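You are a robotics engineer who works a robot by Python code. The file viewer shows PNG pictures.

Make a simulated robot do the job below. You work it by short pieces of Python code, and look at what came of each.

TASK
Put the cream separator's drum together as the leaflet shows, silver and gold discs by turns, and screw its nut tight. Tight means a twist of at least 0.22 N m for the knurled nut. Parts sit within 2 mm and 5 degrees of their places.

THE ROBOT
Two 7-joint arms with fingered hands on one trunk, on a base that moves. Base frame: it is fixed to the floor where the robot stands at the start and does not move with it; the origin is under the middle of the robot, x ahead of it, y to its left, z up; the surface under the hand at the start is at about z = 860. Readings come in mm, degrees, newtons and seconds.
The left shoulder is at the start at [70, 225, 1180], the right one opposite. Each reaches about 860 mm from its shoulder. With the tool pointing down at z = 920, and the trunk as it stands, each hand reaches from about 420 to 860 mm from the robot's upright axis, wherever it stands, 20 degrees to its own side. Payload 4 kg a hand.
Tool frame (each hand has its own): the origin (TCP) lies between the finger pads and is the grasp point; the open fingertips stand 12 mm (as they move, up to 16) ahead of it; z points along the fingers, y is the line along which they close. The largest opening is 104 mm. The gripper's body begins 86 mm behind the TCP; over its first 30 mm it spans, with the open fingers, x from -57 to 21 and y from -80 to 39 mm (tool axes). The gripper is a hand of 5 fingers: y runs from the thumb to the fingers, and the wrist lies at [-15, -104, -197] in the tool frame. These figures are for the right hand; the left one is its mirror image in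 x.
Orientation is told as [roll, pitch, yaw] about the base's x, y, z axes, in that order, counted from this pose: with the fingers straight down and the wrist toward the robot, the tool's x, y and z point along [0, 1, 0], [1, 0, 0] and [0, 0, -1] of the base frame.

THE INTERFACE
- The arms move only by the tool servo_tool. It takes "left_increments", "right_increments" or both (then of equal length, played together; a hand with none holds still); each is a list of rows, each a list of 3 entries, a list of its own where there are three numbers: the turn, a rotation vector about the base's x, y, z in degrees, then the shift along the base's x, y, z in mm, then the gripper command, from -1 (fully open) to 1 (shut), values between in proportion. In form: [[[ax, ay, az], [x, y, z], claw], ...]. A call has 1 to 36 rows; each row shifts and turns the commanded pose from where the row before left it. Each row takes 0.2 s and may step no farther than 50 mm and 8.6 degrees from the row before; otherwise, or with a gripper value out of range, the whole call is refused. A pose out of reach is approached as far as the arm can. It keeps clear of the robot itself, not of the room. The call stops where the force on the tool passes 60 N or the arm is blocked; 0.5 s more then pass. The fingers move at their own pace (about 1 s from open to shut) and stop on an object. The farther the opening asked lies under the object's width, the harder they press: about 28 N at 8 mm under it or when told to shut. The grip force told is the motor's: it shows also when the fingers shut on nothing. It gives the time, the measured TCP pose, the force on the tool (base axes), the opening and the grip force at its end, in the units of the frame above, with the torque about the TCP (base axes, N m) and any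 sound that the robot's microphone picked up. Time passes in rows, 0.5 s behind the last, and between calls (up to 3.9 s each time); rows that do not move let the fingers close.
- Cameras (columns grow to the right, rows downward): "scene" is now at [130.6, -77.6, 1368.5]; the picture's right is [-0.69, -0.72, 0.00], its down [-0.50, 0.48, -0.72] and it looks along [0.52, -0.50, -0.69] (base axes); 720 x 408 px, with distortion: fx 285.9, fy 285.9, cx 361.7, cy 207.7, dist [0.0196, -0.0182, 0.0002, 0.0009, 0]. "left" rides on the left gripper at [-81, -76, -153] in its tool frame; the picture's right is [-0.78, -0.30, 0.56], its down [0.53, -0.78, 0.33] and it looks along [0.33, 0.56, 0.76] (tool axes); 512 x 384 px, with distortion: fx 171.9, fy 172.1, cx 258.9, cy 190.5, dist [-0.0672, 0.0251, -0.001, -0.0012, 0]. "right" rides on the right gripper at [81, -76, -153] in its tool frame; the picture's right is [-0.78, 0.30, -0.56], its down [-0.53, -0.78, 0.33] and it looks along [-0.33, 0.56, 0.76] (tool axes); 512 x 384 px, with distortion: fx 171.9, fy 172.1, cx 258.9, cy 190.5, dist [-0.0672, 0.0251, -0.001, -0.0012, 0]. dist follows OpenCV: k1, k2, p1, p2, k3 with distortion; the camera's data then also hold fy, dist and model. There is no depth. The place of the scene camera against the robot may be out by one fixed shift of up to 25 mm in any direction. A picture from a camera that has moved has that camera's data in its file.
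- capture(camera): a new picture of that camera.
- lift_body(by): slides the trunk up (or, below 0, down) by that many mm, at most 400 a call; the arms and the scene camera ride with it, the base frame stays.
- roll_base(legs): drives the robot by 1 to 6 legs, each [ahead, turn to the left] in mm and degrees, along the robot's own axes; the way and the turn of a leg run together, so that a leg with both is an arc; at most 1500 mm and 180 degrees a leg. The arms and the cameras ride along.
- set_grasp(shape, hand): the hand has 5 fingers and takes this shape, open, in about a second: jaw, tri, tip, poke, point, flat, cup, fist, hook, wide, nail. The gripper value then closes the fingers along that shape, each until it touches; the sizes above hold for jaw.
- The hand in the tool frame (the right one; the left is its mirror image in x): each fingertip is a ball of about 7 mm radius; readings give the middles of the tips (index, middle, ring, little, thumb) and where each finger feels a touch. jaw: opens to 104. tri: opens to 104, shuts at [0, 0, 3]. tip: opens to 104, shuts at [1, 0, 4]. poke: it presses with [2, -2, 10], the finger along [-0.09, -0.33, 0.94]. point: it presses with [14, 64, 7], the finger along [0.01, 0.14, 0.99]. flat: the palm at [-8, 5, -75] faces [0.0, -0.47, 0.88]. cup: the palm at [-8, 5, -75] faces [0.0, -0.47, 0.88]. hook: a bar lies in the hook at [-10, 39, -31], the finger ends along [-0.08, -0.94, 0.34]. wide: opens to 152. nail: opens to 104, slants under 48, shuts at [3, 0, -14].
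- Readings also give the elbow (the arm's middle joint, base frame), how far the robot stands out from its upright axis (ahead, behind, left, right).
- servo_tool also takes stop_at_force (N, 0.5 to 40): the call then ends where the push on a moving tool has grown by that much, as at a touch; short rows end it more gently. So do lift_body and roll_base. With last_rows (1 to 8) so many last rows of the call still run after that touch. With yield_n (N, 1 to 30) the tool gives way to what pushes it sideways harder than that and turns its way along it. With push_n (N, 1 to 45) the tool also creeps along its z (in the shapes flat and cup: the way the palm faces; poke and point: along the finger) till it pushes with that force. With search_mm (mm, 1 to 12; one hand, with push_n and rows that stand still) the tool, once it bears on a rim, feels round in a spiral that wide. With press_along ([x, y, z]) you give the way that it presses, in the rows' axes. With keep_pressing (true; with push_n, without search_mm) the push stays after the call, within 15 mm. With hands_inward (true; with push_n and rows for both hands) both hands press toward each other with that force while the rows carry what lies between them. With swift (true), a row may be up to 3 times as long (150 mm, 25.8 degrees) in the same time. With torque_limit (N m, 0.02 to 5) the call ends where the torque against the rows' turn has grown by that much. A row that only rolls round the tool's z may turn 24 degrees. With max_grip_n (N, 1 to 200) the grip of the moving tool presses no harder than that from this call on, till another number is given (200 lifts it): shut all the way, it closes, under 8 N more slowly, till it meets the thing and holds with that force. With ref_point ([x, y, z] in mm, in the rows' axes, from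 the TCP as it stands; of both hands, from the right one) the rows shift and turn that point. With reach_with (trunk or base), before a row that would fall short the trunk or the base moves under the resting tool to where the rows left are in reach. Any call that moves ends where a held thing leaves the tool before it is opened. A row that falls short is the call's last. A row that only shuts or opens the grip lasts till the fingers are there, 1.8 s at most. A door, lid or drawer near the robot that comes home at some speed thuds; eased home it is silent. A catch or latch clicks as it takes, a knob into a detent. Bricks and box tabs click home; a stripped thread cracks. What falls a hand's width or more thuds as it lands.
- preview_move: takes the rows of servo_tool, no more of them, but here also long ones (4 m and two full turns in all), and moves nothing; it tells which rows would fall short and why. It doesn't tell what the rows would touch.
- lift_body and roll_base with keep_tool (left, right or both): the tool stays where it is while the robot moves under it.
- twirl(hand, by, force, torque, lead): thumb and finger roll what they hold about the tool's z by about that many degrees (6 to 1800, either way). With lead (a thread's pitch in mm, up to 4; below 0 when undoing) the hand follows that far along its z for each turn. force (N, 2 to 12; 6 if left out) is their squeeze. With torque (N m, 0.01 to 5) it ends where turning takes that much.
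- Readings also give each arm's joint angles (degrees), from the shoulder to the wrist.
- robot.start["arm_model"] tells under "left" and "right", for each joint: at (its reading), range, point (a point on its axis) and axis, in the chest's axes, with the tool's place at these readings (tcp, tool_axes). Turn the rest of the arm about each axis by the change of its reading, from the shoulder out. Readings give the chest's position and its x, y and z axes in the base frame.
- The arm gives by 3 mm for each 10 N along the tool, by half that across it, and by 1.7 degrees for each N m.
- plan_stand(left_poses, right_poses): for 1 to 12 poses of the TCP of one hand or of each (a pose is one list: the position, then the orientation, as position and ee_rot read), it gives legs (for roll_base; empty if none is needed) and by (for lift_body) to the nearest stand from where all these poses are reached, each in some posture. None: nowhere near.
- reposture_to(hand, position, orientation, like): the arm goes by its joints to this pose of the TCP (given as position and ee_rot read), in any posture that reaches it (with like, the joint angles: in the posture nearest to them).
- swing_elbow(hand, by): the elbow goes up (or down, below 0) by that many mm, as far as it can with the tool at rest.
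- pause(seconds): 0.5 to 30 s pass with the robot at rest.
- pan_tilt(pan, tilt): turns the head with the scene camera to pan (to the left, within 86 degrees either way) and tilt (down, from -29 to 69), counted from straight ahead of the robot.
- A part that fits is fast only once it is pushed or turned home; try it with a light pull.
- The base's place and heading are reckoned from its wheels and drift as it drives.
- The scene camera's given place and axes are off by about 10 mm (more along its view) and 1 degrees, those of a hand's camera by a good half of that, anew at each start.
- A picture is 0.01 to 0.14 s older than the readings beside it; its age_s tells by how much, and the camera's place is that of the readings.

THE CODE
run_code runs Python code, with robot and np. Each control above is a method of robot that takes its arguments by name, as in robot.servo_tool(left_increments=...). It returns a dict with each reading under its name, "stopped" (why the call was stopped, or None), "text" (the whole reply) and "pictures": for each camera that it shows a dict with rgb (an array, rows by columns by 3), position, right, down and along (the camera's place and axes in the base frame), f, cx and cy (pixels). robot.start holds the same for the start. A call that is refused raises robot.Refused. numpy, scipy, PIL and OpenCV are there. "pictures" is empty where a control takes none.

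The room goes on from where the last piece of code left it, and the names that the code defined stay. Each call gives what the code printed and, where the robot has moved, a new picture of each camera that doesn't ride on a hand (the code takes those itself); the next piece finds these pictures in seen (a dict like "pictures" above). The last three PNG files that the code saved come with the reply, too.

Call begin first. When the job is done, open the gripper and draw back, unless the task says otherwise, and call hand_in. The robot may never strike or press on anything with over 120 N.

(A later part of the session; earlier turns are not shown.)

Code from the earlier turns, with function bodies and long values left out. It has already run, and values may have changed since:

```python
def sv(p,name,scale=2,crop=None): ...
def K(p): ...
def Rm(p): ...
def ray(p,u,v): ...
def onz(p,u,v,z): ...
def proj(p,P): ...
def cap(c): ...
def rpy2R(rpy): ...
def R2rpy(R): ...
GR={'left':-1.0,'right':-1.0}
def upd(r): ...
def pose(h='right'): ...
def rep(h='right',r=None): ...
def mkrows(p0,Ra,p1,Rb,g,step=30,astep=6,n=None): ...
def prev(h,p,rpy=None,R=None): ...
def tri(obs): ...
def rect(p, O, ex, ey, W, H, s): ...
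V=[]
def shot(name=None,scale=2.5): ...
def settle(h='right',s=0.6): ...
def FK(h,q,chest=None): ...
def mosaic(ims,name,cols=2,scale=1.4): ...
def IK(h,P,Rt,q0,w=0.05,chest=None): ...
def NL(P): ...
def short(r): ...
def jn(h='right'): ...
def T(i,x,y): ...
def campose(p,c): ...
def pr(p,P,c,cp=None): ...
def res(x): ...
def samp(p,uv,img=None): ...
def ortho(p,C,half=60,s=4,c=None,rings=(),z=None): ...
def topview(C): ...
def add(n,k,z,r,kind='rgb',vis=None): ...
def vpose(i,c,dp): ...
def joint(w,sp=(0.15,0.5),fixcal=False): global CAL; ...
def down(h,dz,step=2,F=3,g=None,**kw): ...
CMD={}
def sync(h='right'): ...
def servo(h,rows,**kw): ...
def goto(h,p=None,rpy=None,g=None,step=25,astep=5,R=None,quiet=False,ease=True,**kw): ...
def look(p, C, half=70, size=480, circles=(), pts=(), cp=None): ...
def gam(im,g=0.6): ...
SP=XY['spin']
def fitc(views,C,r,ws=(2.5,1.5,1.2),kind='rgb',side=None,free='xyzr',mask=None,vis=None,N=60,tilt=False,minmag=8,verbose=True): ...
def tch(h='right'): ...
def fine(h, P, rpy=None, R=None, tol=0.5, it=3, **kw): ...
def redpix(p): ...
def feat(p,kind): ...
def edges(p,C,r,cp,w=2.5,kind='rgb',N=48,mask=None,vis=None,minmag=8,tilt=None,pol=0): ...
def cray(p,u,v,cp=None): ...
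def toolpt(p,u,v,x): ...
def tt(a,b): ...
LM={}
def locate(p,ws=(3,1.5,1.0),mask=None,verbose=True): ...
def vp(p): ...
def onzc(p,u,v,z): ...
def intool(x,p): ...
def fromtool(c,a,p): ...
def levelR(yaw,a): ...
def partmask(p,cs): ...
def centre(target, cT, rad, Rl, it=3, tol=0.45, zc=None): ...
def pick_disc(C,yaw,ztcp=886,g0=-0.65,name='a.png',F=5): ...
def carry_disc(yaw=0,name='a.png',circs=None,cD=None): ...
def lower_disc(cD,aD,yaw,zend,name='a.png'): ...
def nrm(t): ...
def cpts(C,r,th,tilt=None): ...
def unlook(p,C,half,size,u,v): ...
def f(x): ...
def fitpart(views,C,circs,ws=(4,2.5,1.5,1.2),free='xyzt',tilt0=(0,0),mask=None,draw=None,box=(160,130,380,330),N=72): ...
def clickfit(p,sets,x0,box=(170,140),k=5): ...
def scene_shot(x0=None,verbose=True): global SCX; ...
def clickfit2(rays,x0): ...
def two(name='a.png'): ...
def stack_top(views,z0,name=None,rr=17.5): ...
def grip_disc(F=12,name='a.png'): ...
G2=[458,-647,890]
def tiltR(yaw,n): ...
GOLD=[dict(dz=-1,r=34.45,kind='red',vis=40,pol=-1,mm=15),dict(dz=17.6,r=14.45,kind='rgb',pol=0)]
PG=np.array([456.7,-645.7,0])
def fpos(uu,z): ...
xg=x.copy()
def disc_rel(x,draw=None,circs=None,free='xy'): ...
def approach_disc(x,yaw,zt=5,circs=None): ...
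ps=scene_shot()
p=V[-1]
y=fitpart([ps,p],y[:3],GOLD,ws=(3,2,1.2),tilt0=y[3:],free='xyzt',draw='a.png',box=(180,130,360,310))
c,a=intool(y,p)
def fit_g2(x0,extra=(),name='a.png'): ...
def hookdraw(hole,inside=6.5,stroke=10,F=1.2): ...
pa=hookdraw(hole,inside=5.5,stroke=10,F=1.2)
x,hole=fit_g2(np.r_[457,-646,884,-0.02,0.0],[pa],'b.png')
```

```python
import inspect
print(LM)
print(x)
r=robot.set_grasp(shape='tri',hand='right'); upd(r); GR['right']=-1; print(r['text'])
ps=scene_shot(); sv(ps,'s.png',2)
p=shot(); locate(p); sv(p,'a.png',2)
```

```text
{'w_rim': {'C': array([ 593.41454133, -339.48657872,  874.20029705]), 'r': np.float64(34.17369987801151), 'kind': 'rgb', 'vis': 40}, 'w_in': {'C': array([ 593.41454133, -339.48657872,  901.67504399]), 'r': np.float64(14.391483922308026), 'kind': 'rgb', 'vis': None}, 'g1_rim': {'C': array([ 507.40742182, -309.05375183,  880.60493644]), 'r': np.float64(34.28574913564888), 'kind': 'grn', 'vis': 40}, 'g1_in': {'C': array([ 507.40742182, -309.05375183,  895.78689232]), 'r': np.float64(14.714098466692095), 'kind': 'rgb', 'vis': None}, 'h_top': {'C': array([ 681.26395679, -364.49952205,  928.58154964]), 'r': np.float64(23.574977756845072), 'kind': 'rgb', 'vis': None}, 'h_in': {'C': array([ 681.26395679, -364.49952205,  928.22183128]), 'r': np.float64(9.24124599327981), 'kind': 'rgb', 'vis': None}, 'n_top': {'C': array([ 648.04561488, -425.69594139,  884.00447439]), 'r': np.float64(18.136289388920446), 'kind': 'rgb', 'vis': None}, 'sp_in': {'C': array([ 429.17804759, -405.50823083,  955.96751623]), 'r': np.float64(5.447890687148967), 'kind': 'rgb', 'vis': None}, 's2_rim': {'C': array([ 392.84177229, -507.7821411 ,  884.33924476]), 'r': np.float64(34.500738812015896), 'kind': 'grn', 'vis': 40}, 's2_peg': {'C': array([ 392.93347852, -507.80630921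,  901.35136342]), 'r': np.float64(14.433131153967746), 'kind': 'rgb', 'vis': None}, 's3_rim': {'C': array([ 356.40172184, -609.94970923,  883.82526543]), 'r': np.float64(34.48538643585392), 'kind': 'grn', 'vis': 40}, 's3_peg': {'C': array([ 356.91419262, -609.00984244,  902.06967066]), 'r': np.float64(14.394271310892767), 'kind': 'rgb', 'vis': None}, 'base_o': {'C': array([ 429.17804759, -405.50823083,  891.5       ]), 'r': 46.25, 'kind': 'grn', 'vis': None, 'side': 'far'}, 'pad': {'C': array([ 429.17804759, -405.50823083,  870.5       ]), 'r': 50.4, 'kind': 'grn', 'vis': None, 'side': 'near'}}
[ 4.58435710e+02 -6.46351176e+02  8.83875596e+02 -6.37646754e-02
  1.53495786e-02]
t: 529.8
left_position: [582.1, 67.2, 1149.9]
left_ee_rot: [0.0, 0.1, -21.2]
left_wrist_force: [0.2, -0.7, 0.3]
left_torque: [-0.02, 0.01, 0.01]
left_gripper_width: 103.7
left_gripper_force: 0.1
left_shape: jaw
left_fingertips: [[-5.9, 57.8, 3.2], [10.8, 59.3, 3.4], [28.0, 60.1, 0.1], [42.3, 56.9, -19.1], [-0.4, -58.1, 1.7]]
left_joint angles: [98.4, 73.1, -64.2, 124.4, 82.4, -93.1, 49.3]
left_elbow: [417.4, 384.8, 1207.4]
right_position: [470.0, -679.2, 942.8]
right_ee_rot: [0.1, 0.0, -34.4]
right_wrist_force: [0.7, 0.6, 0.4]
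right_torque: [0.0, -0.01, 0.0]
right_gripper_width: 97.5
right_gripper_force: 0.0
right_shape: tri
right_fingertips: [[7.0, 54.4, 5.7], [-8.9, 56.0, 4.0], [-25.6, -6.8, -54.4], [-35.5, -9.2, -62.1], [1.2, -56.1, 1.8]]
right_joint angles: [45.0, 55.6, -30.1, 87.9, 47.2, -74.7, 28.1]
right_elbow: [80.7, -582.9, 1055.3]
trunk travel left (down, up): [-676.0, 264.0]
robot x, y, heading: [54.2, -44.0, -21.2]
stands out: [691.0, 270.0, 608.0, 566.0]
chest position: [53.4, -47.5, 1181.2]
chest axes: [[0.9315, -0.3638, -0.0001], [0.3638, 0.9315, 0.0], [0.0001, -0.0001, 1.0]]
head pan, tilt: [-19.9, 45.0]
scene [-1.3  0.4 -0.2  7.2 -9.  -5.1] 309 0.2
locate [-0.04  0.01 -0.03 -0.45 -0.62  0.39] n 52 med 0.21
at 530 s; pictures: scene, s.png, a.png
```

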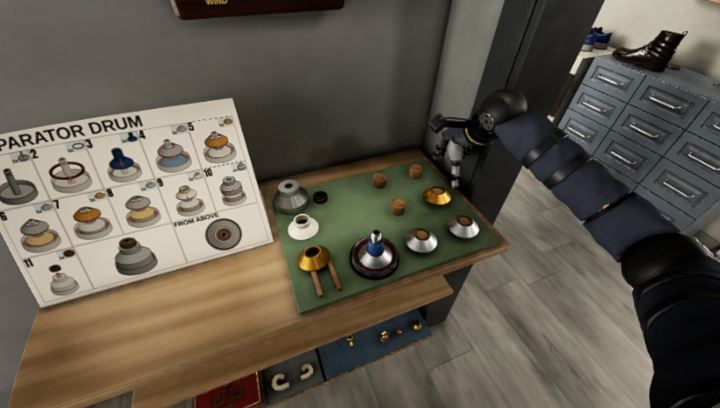

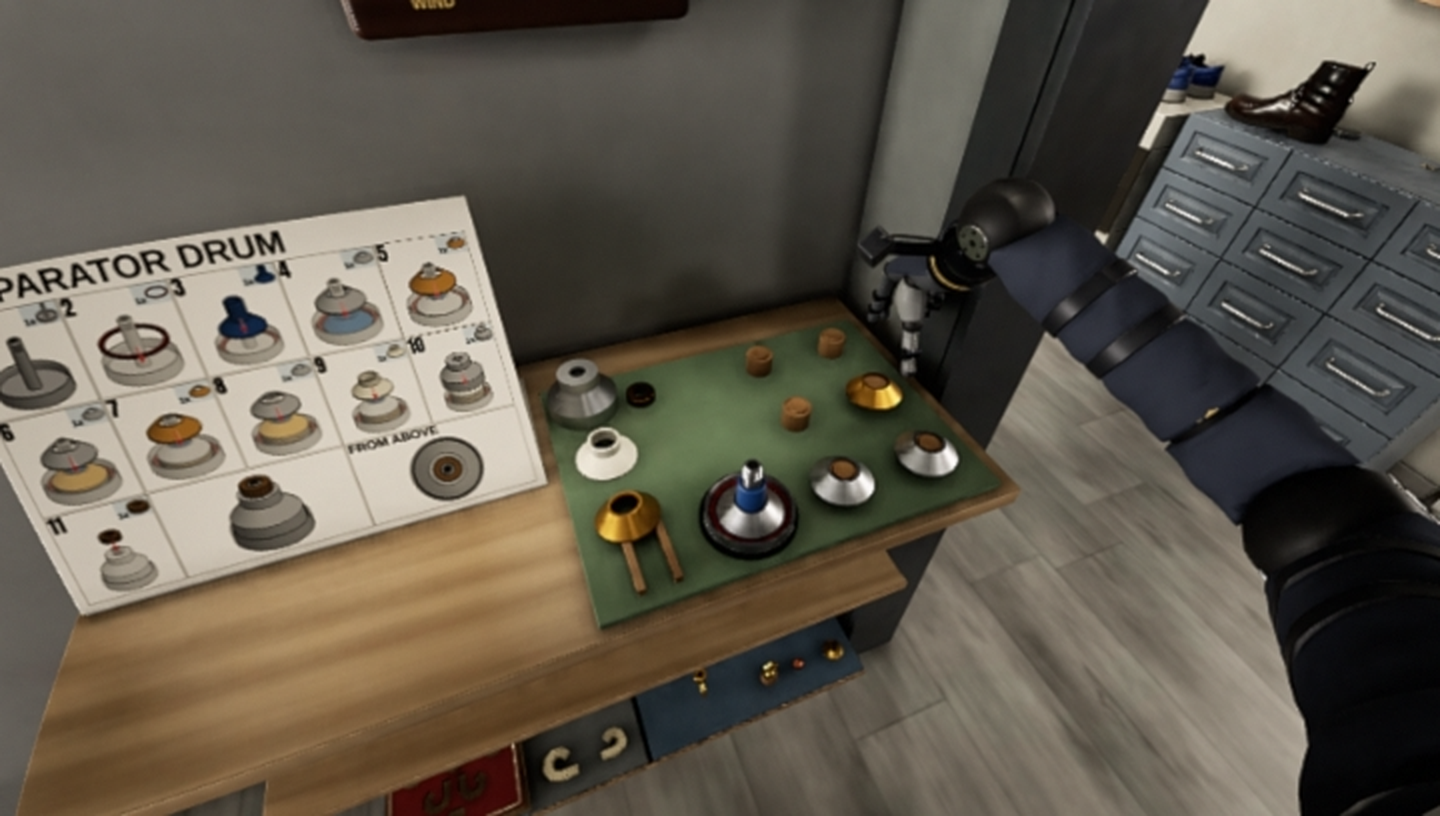

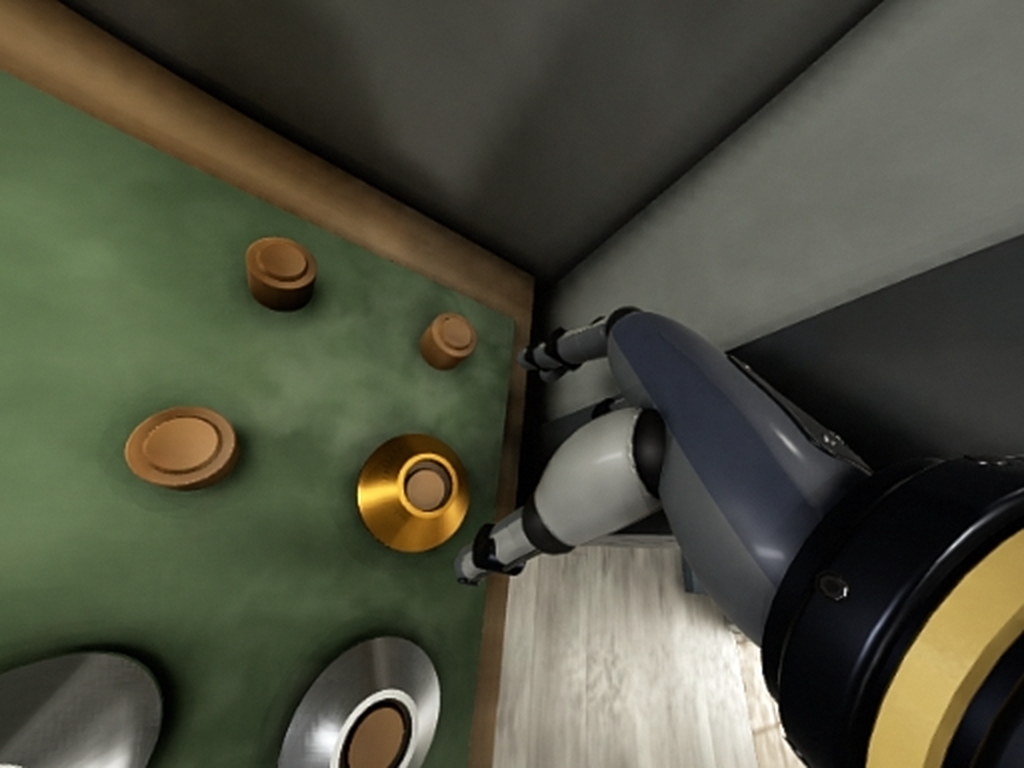

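```python
sync()
xg=x.copy()
c,gF,gT=approach_disc(xg,-20,zt=5,circs=GOLD)
tch(); jn()
p=V[-1]; locate(p); print(p['tcp_true'])
y=fitpart([p],xg[:3],GOLD,ws=(2,1.5,1.2),tilt0=xg[3:],free='xy',draw='a.png',box=(180,130,360,310))
ps=scene_shot(); mosaic([gam(look(ps,xg[:3],70,700),.75)],'b.png',1,1)
```

```text
right t 536.5 pos [459.3, -646.8, 889.8] rot [-0.6, 3.6, -20.5] F [0.8, 1.0, 0.5] T [-0.03, -0.02, -0.01] w 84.3 gf 0.0 stop None
part [ 458.7 -646.3  883.9] rel axis [  29.5 -240.8] tilt [-3.6  0.9] n 84 med 0.19
disc in tool [0.4 0.  6. ] [-0.004  0.004 -1.   ] gaps fingers 9.1 9.8 thumb 9.3 w 84.3
   tips [[7.1, 50.1, 4.4], [-9.8, 50.2, 3.7], [-24.7, -7.8, -54.9], [-37.4, -7.8, -61.9], [0.5, -50.7, 2.7]] ['right_mean force: [-0.17, 0.1, -0.11]']
   q [38.9, 56.1, -31.1, 88.8, 54.1, -69.1, 15.8] elbow [64.5, -581.7, 1042.4] chest [53.4, -47.5, 1181.2]
locate [ 0.   -0.08 -0.06 -0.26 -0.1  -0.15] n 83 med 0.21
[ 458.63571678 -646.90357485  889.74575326]
part [ 458.4 -646.3  883.9] rel axis [  29.2 -240.8] tilt [-3.6  0.9] n 84 med 0.18
scene [-1.3  0.4 -0.2  7.  -8.8 -4.7] 313 0.21
at 537 s; pictures: scene, a.png, b.png
```

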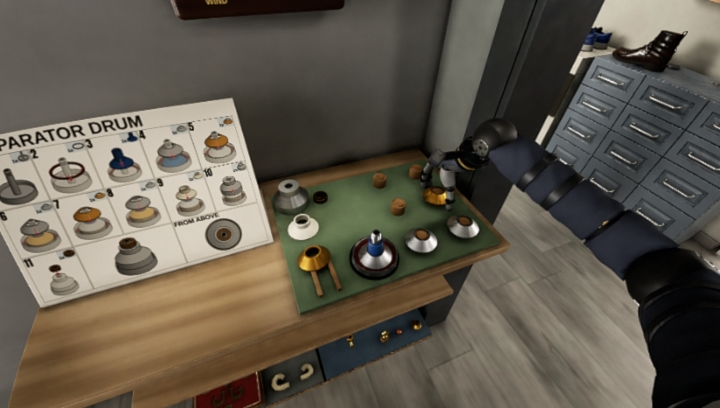

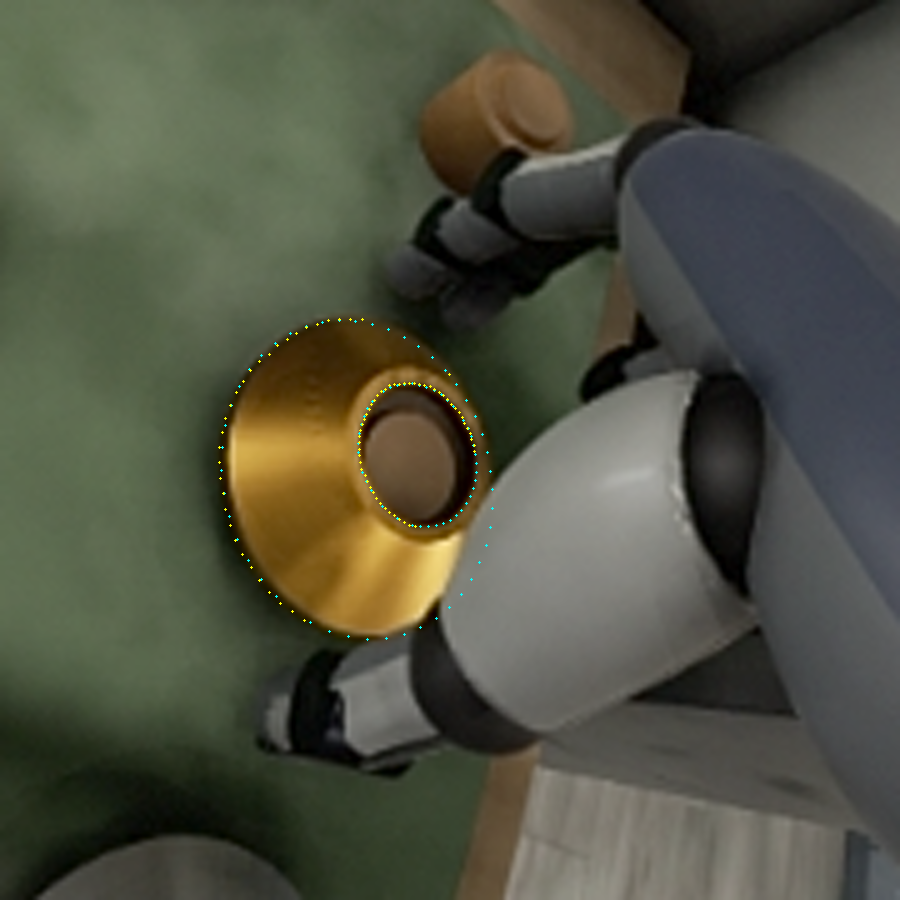

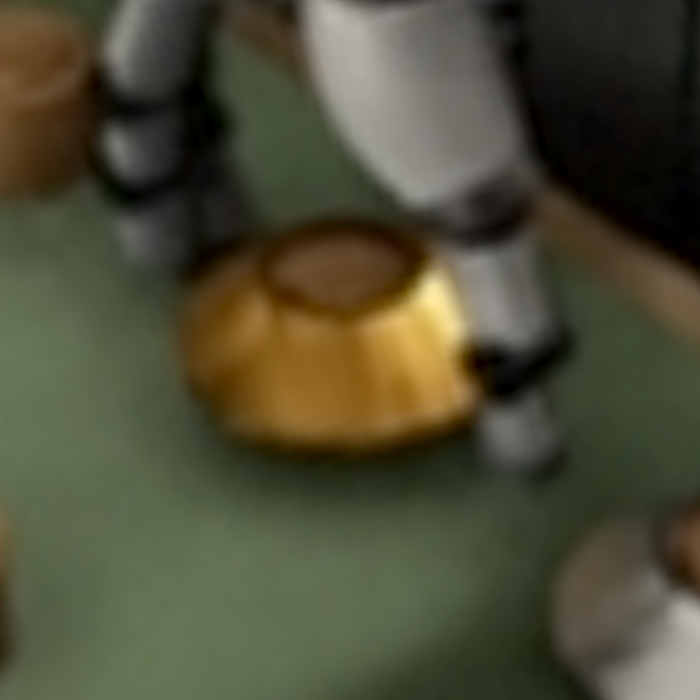

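```python
r=down('right',1.7,step=0.9,F=2)
servo('right',[[[0,0,0],[0,0,0],g] for g in (-0.55,-0.47,-0.41,-0.41)]); rep()
c,gF,gT=disc_rel(xg,circs=GOLD,draw='a.png'); tch()
```

```text
right t 538.0 pos [457.5, -648.0, 887.0] rot [-0.6, 3.6, -20.5] F [0.4, 0.8, -0.5] T [0.03, 0.04, -0.02] w 84.3 gf 0.0 stop None
right t 539.8 pos [457.9, -648.1, 887.0] rot [-0.5, 3.5, -20.5] F [0.0, 0.1, -0.4] T [0.03, -0.04, -0.03] w 75.2 gf 0.0 stop None
part [ 457.7 -646.1  883.9] rel axis [  28.5 -240.6] tilt [-3.6  0.9] n 84 med 0.16
disc in tool [ 1.8 -0.7  3.2] [-0.001  0.004 -1.   ] gaps fingers 4.3 4.8 thumb 2.9 w 75.2
   tips [[9.0, 44.5, 4.8], [-8.9, 44.3, 3.7], [-24.9, -6.3, -56.4], [-35.7, -7.8, -62.5], [0.1, -45.0, 2.8]] ['right_mean force: [0.3, -0.13, 0.27]']
at 540 s; pictures: scene, a.png
```

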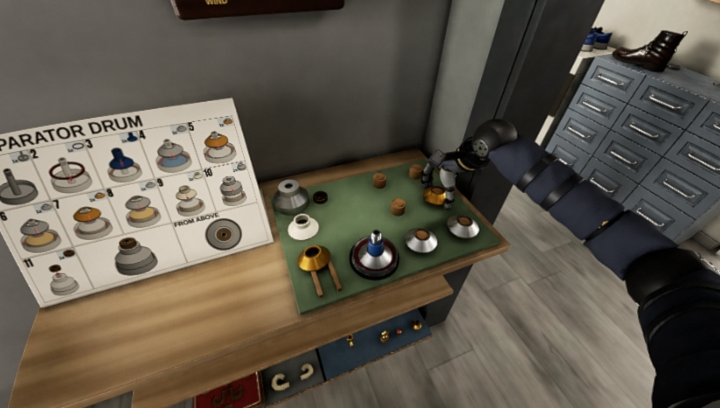

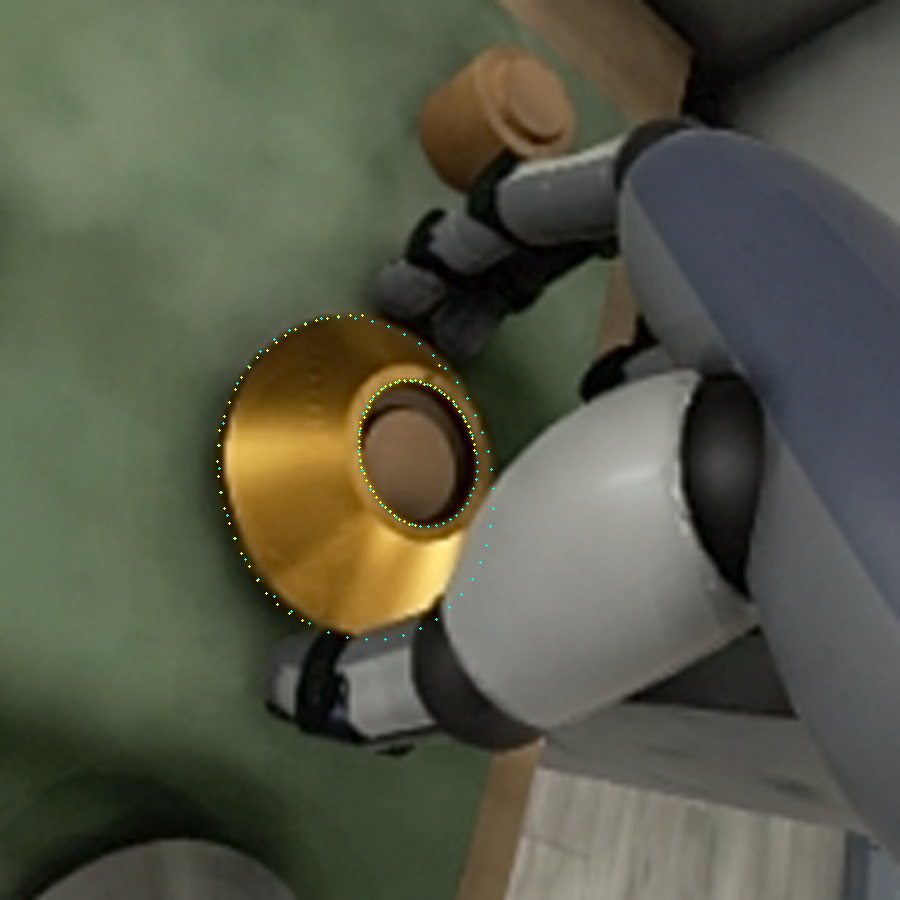

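```python
def trim(x,circs,zt=4.3,it=4,tol=(1.0,0.6,0.7)):
    for i in range(it+1):
        c,gF,gT=disc_rel(x,circs=circs)
        e=np.array([c[0],(gT-gF)/2,c[2]-zt])
        if (abs(e)<tol).all() or i==it: break
        d=pose('right')[1]@e*0.85
        servo('right',[[[0,0,0],(d/2).tolist(),GR['right']]]*2)
    return c,e
c,e=trim(xg,GOLD); print(e); rep(); tch()
```

```text
part [ 457.7 -646.1  883.9] rel axis [  28.5 -240.6] tilt [-3.6  0.9] n 84 med 0.16
disc in tool [ 1.8 -0.7  3.2] [-0.001  0.004 -1.   ] gaps fingers 4.3 4.8 thumb 2.9 w 75.2
part [ 459.2 -646.2  883.9] rel axis [  30.1 -240.7] tilt [-3.6  0.9] n 83 med 0.15
disc in tool [ 0.2 -0.4  4.9] [-0.001  0.004 -1.   ] gaps fingers 4.3 4.1 thumb 3.2 w 75.2
[ 0.22707876 -0.47730895  0.55400252]
right t 542.3 pos [459.8, -646.6, 888.7] rot [-0.5, 3.5, -20.5] F [-0.2, -0.4, -0.4] T [0.0, 0.0, -0.03] w 75.2 gf 0.0 stop None
   tips [[9.0, 44.5, 4.8], [-8.9, 44.3, 3.7], [-24.9, -6.3, -56.4], [-35.7, -7.8, -62.5], [0.1, -45.0, 2.8]] ['right_mean force: [-0.01, 0.39, -0.27]']
at 542 s; pictures: scene
```

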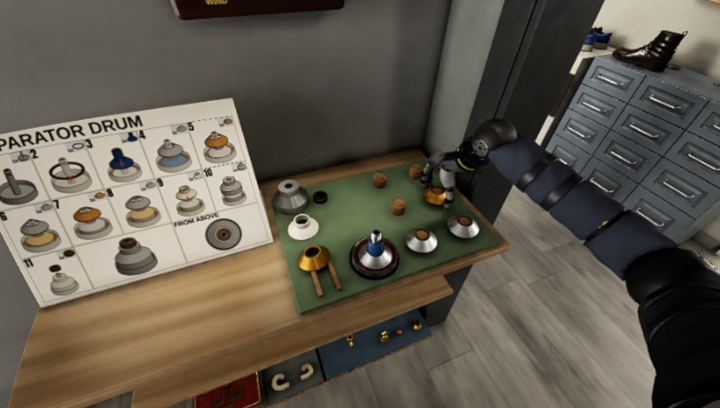

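```python
for g in (-0.33,-0.26,-0.19):
    r=servo('right',[[[0,0,0],[0,0,0],g]]*2,max_grip_n=6); rep(); tch()
p=shot(); locate(p)
y=fitpart([p],xg[:3],GOLD,ws=(2,1.5,1.2),tilt0=xg[3:],free='xyt',draw='a.png',box=(180,130,360,310)); print(intool(y,p))
```

```text
right t 543.4 pos [459.7, -646.6, 888.7] rot [-0.5, 3.5, -20.5] F [0.6, 0.5, 0.2] T [-0.02, 0.02, 0.01] w 69.5 gf 0.0 stop None
   tips [[9.2, 40.6, 5.1], [-9.6, 40.8, 4.1], [-24.9, -6.6, -55.0], [-35.7, -7.8, -62.5], [-0.4, -43.0, 2.4]] ['right_mean force: [0.02, -0.27, 0.01]']
right t 544.4 pos [459.6, -646.5, 888.6] rot [-0.5, 3.5, -20.5] F [-0.6, 0.3, -0.5] T [-0.01, -0.01, 0.01] w 64.2 gf 0.2 stop None
   tips [[8.9, 40.3, 3.6], [-9.6, 40.1, 4.2], [-24.9, -6.6, -55.0], [-35.8, -8.4, -61.1], [-0.1, -40.9, 1.3]] ['right_mean force: [-0.6, -0.06, 0.06]', 'right_touch: [-, -, -, -, [0.2, -34.4, 3.7]]']
right t 545.5 pos [459.5, -646.5, 888.9] rot [-0.5, 3.5, -20.5] F [-0.2, 0.2, 0.3] T [-0.02, -0.02, 0.0] w 62.5 gf 2.1 stop None
   tips [[9.6, 39.5, 4.1], [-9.2, 38.9, 4.1], [-25.2, -7.2, -60.7], [-36.1, -6.4, -67.0], [-0.1, -39.4, 3.2]] ['right_mean force: [-0.82, 0.62, 0.06]', 'right_touch: [[8.4, 33.2, 3.9], [-7.6, 32.7, 3.1], -, -, [-0.7, -34.2, 4.2]]']
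locate [-0.   -0.08 -0.11 -0.59 -0.52 -0.26] n 79 med 0.23
part [ 459.7 -647.   883.9] rel axis [  30.6 -241.4] tilt [-2.1  0.7] n 83 med 0.17
(array([0.39330142, 1.03956233, 4.70798749]), array([-0.00622678, -0.02141212, -0.99975134]))
at 546 s; pictures: scene, a.png
```

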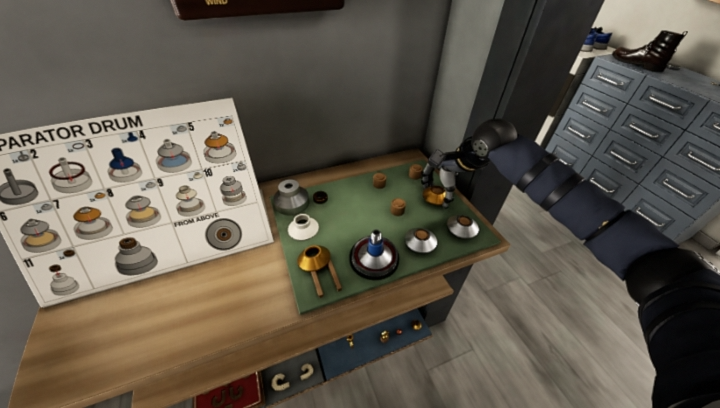

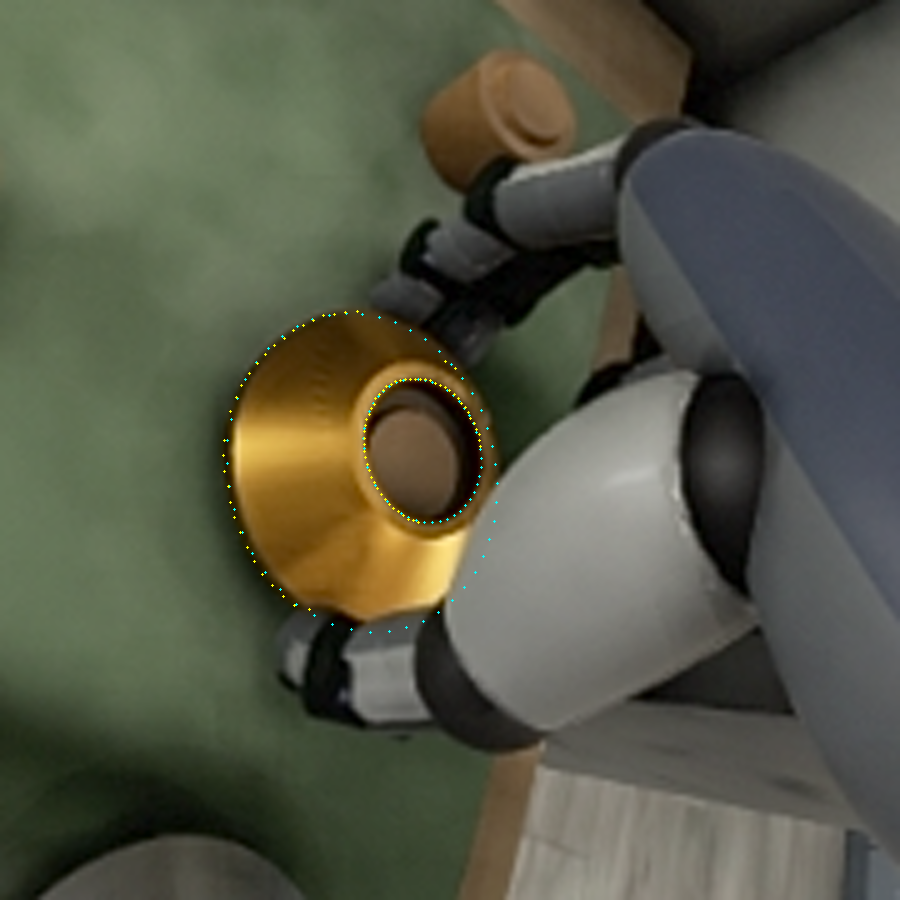

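```python
ok=True
for g,F in ((-0.13,6),(-0.05,9)):
    r=servo('right',[[[0,0,0],[0,0,0],g]]*3,max_grip_n=F); rep(); tch()
    if r['right_gripper_width']<59: ok=False; break
p=shot(); locate(p)
y=fitpart([p],y[:3],GOLD,ws=(2,1.5,1.2),tilt0=y[3:],free='xyt',draw='a.png',box=(180,130,360,310)); print(intool(y,p))
```

```text
right t 546.4 pos [459.6, -646.4, 889.0] rot [-0.5, 3.5, -20.5] F [-1.7, 0.1, 0.7] T [0.02, 0.06, 0.03] w 62.5 gf 5.9 stop None
   tips [[8.3, 37.4, 4.7], [-9.3, 37.6, 4.2], [-24.5, -5.4, -64.8], [-37.2, -5.8, -69.8], [0.5, -39.0, 3.6]] ['right_mean force: [-0.47, 0.33, 0.71]', 'right_touch: [[9.3, 33.5, 4.0], [-8.2, 33.3, 3.8], -, -, [0.4, -33.8, 3.8]]']
right t 547.2 pos [459.5, -646.4, 889.0] rot [-0.5, 3.5, -20.5] F [-1.9, 0.9, 0.7] T [0.01, 0.02, -0.01] w 62.0 gf 9.2 stop None
   tips [[8.3, 37.4, 4.7], [-7.8, 37.5, 4.8], [-24.5, -3.7, -66.2], [-36.5, -6.3, -71.1], [0.5, -39.0, 3.6]] ['right_mean force: [-1.04, 0.21, 0.53]', 'right_touch: [[8.0, 33.5, 3.8], [-8.4, 32.1, 3.9], -, -, [0.1, -32.5, 4.7]]']
locate [-0.   -0.08 -0.11 -0.58 -0.46 -0.4 ] n 82 med 0.21
part [ 460.1 -647.3  883.9] rel axis [  30.9 -241.8] tilt [-1.2 -0.7] n 85 med 0.15
(array([0.00787472, 1.52302913, 4.64599857]), array([ 0.01137741, -0.04389603, -0.99897132]))
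at 547 s; pictures: scene, a.png
```

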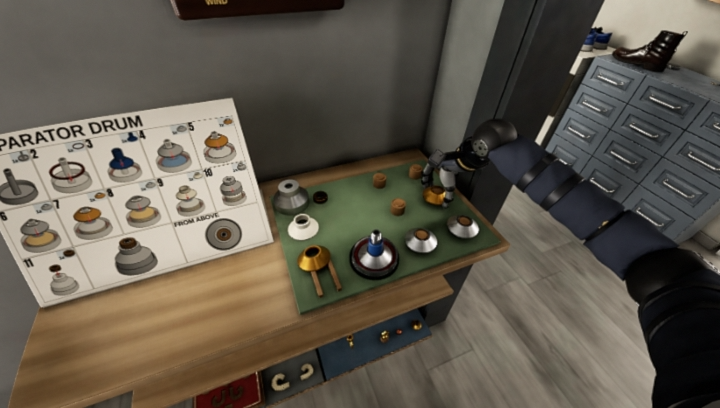

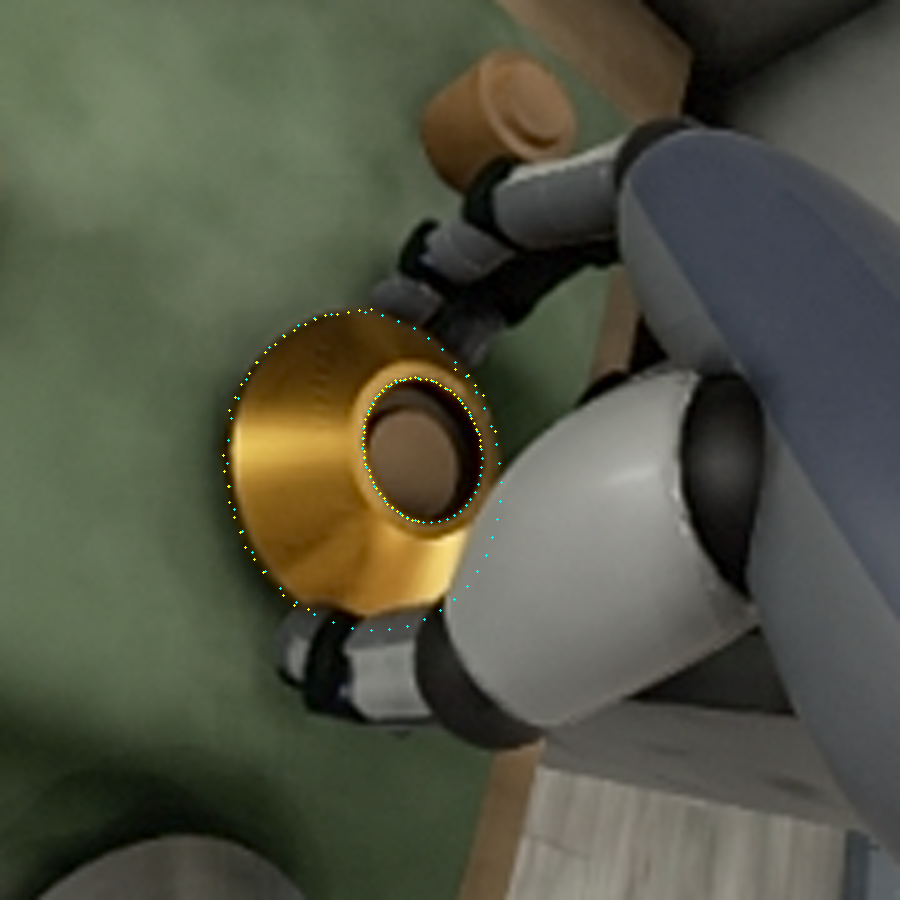

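```python
P=CMD['right'][0]
goto('right',P+[-0.5,0,6],step=1.5,stop_at_force=3); tch()
goto('right',[P[0],P[1],922],step=6); tch()
goto('right',[P[0],P[1],975],[0,0,-20],step=15,quiet=True)
goto('right',[*SP,975],[0,0,0],step=18,astep=4); settle(); tch(); jn()
p=shot(); MK=[([0,0,3],38),([0,0,-15],22)]; locate(p,mask=partmask(p,MK))
cD=np.array([0,1.0,4.5])
y=fitpart([p],p['tcp_true']+p['Rt_true']@cD,GOLD,ws=(2.5,1.5,1.2),draw='a.png',box=(150,130,360,310),free='xyt'); cD,aD=intool(y,p); print(cD.round(1),aD.round(3))
ps=scene_shot(); mosaic([gam(look(ps,[*SP,960],70,700),.75)],'b.png',1,1)
```

```text
right t 548.6 pos [457.6, -646.0, 896.7] rot [-0.5, 3.5, -20.5] F [0.3, 0.1, -0.7] T [0.02, 0.02, -0.03] w 62.0 gf 8.5 stop None
   tips [[8.3, 37.4, 4.7], [-7.8, 37.5, 4.8], [-24.5, -3.7, -66.2], [-36.5, -6.3, -71.1], [0.5, -39.0, 3.6]] ['right_touch: [[7.1, 32.6, 4.2], [-7.9, 32.3, 4.3], -, -, [0.4, -32.9, 3.4]]']
right t 550.6 pos [458.9, -646.4, 922.3] rot [-0.5, 3.5, -20.5] F [1.0, 0.3, -0.4] T [0.02, -0.03, -0.03] w 62.0 gf 8.7 stop None
   tips [[8.3, 37.4, 4.7], [-7.8, 37.5, 4.8], [-24.5, -3.7, -66.2], [-36.5, -6.3, -71.1], [0.5, -39.0, 3.6]] ['right_touch: [[7.6, 33.5, 4.2], [-7.7, 32.9, 3.8], -, -, [0.0, -33.2, 3.7]]']
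right t 556.9 pos [429.5, -407.0, 976.8] rot [-0.1, 0.0, -0.6] F [0.1, -0.4, -0.4] T [0.0, 0.04, 0.01] w 61.8 gf 9.0 stop None
   tips [[9.1, 37.6, 4.2], [-8.1, 37.8, 4.1], [-24.5, -3.7, -66.2], [-36.5, -6.3, -71.1], [-0.3, -37.6, 3.2]] ['right_mean force: [-0.23, -0.17, -0.22]', 'right_touch: [[7.6, 34.5, 3.9], [-8.5, 32.6, 4.2], -, -, [-0.5, -32.9, 4.8]]']
   q [43.6, 52.0, -35.5, 127.7, 54.3, -86.8, 33.6] elbow [92.9, -578.4, 1037.4] chest [53.7, -48.0, 1178.9]
locate [ 0.03  0.04 -0.01  0.15  0.62 -0.02] n 260 med 0.17
part [ 429.5 -405.5  971.9] rel axis [0.4 0.1] tilt [0.4 0.2] n 67 med 0.18
[ 1.  -0.3  4.5] [-0.005 -0.008 -1.   ]
scene [-1.6  0.3 -0.2  7.3 -6.2 -7.9] 304 0.23
at 557 s; pictures: scene, a.png, b.png
```

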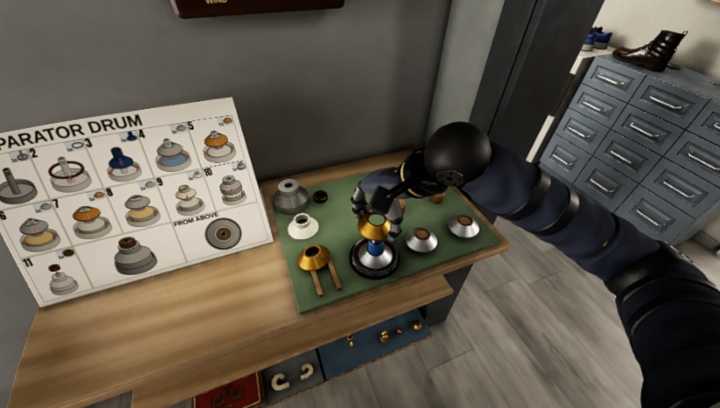

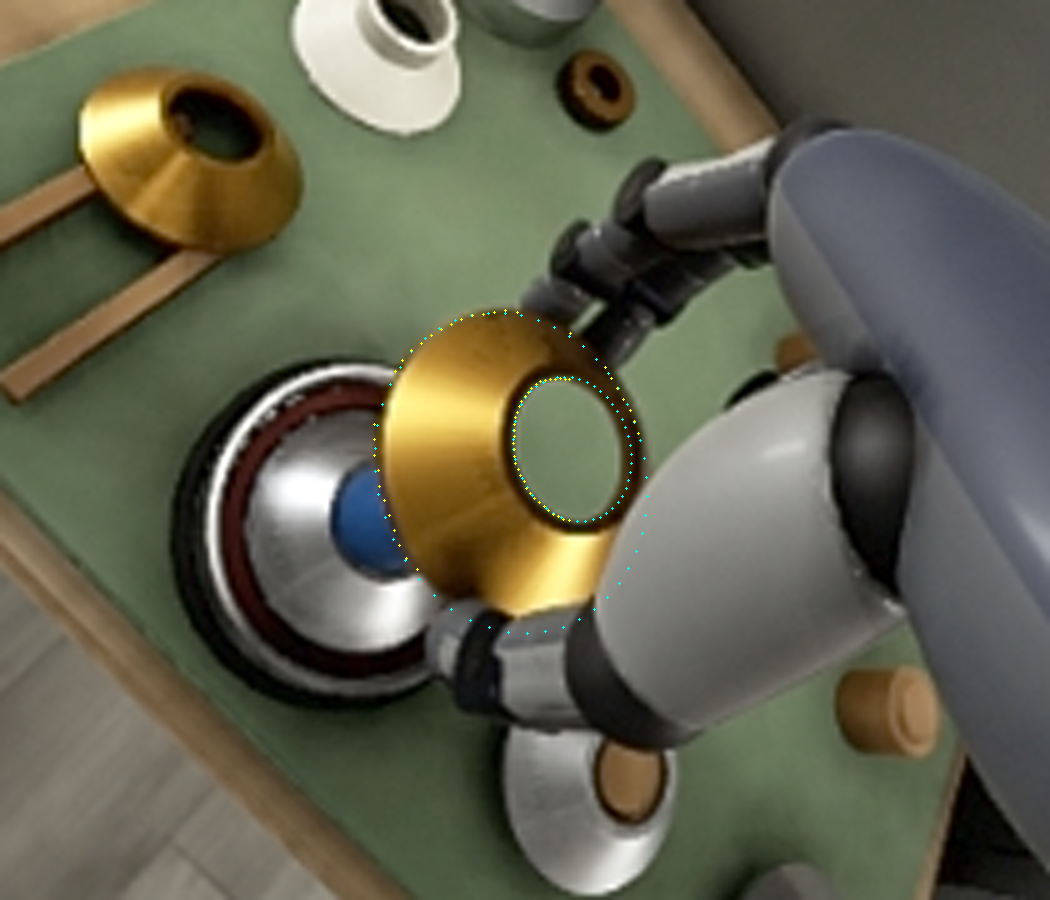

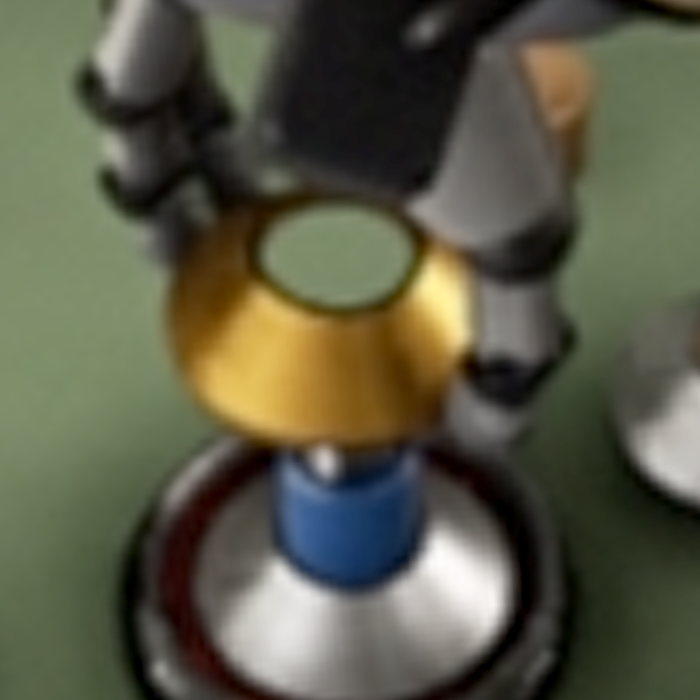

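```python
hT=cD+aD*16
Tt=np.r_[SP,0]-rpy2R([0,0,0])@np.r_[hT[:2],0]
goto('right',Tt+[0,0,965],[0,0,0],step=5,quiet=True)
r=goto('right',Tt+[0,0,926],step=4,ease=False,stop_at_force=2)
def hole_err(circs,name='a.png'):
    global cD,aD,hT
    settle(); p=shot(); locate(p,mask=partmask(p,MK),verbose=False)
    y=fitpart([p],p['tcp_true']+p['Rt_true']@cD,circs,ws=(2,1.5,1.2),draw=name,box=(170,140,340,310),free='xyt',tilt0=fromtool(cD,aD,p)[1]); c,a=intool(y,p)
    h=y[:3]+17.6*nrm(y[3:]); print('in tool',c.round(1),a.round(3),'hole rel axis',(h[:2]-SP).round(2),'z',h[2].round(1),'dp',p['dp'].round(1)); return h,p
h,p=hole_err(GOLD)
ps=scene_shot(); mosaic([gam(look(ps,[*SP,930],55,700),.75)],'b.png',1,1)
```

```text
right t 560.7 pos [430.4, -407.4, 927.0] rot [-0.1, 0.0, -0.6] F [0.2, -0.3, -0.9] T [-0.03, 0.01, 0.0] w 61.8 gf 8.9 stop None
part [ 431.8 -405.9  922.5] rel axis [ 2.6 -0.4] tilt [ 3.6 -1.7] n 52 med 0.29
in tool [1.9 1.4 4.5] [ 0.028 -0.063 -0.998] hole rel axis [1.5  0.09] z 940.0 dp [ 0.   0.  -0.   0.  -0.6 -0.3]
scene [-1.5  0.2 -0.3  6.9 -7.1 -7.5] 287 0.21
at 561 s; pictures: scene, a.png, b.png
```

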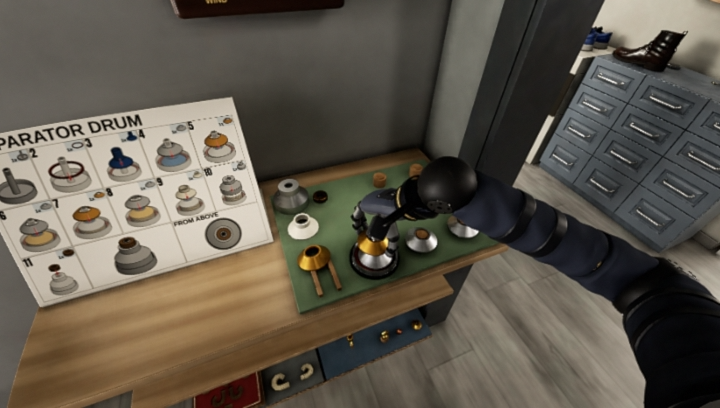

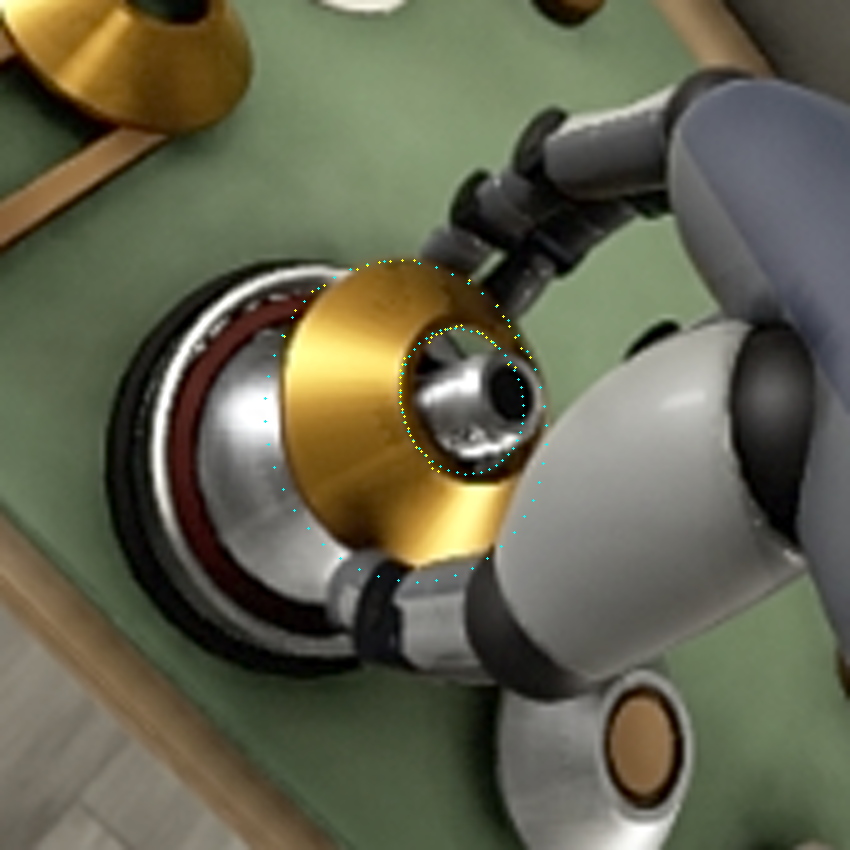

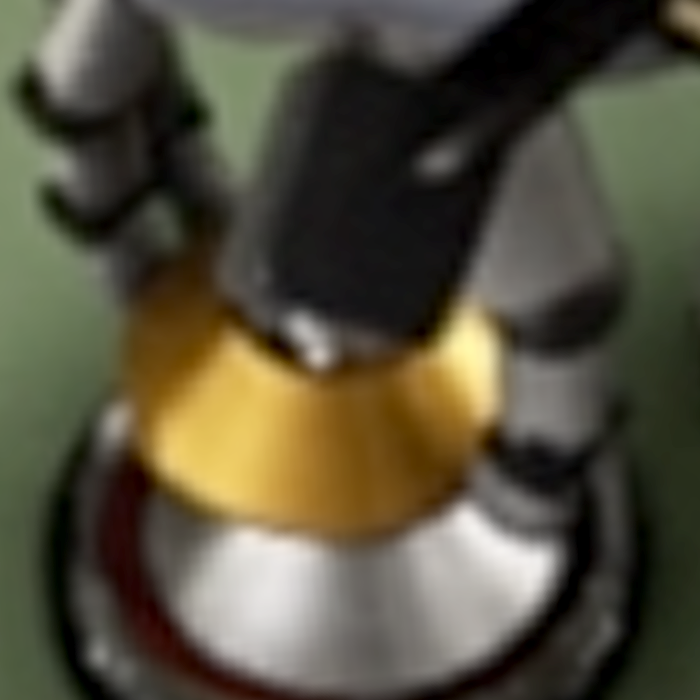

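```python
def pos_err():
    settle(); p=shot(); locate(p,mask=partmask(p,MK),verbose=False)
    h=p['tcp_true']+p['Rt_true']@hT
    return SP-h[:2],p
def thread_on(zc,zend,tries=8,F=1.3,tol=0.6):
    # zc: TCP height just above first contact
    for i in range(tries):
        e,p=pos_err(); z=p['tcp_true'][2]
        print(' try',i,'err',e.round(2),'z',z.round(1),'dp',p['dp'][3:].round(1))
        if np.linalg.norm(e)>tol or z>zc+2.5:
            d=np.r_[e*0.8,min(zc-z,0)*0.8 if z>zc else 0]
            r=servo('right',[[[0,0,0],(d/3).tolist(),GR['right']]]*3,stop_at_force=F)
            if r['stopped']: print('stopped while centring'); rep(); return False
        else:
            r=down('right',z-zend,step=0.7,F=F); tch(); return not r['stopped']
    return None
res=thread_on(923,914); print(res)
e,p=pos_err(); print(e,p['tcp_true']); tch(); sv(p,'a.png',5,(170,140,340,310))
ps=scene_shot(); mosaic([gam(look(ps,[*SP,930],55,700),.75)],'b.png',1,1)
```

```text
try 0 err [-0.76  1.43] z 927.1 dp [-0.  -0.6 -0.3]
 try 1 err [1.22 0.13] z 922.8 dp [-0.6  0.6 -0.1]
 try 2 err [1.16 0.08] z 922.9 dp [-0.6  0.7 -0.1]
 try 3 err [-1.36 -0.56] z 924.1 dp [ 0.6  0.5 -0.2]
stopped while centring
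right t 567.7 pos [430.4, -407.0, 922.9] rot [-0.1, 0.0, -0.6] F [0.3, -0.6, 0.7] T [0.0, 0.04, -0.02] w 61.8 gf 8.9 stop stopped in row 3 (right hand): the force on the tool changed by as much as was asked; the commanded pose now lies on the row's line, as far along as the tool got
False
[-1.16024626  0.49462879] [ 430.76811154 -406.96968682  922.17051079]
   tips [[9.1, 37.6, 4.2], [-8.1, 37.8, 4.1], [-24.5, -3.7, -66.2], [-36.5, -6.3, -71.1], [-0.3, -37.6, 3.2]] ['right_mean force: [0.02, -0.24, 0.61]', 'right_touch: [[8.8, 34.6, 3.9], [-8.1, 32.8, 3.9], -, -, [0.0, -32.8, 4.3]]']
scene [-1.4  0.2 -0.3  6.7 -7.3 -7.4] 286 0.22
at 568 s; pictures: scene, a.png, b.png
```

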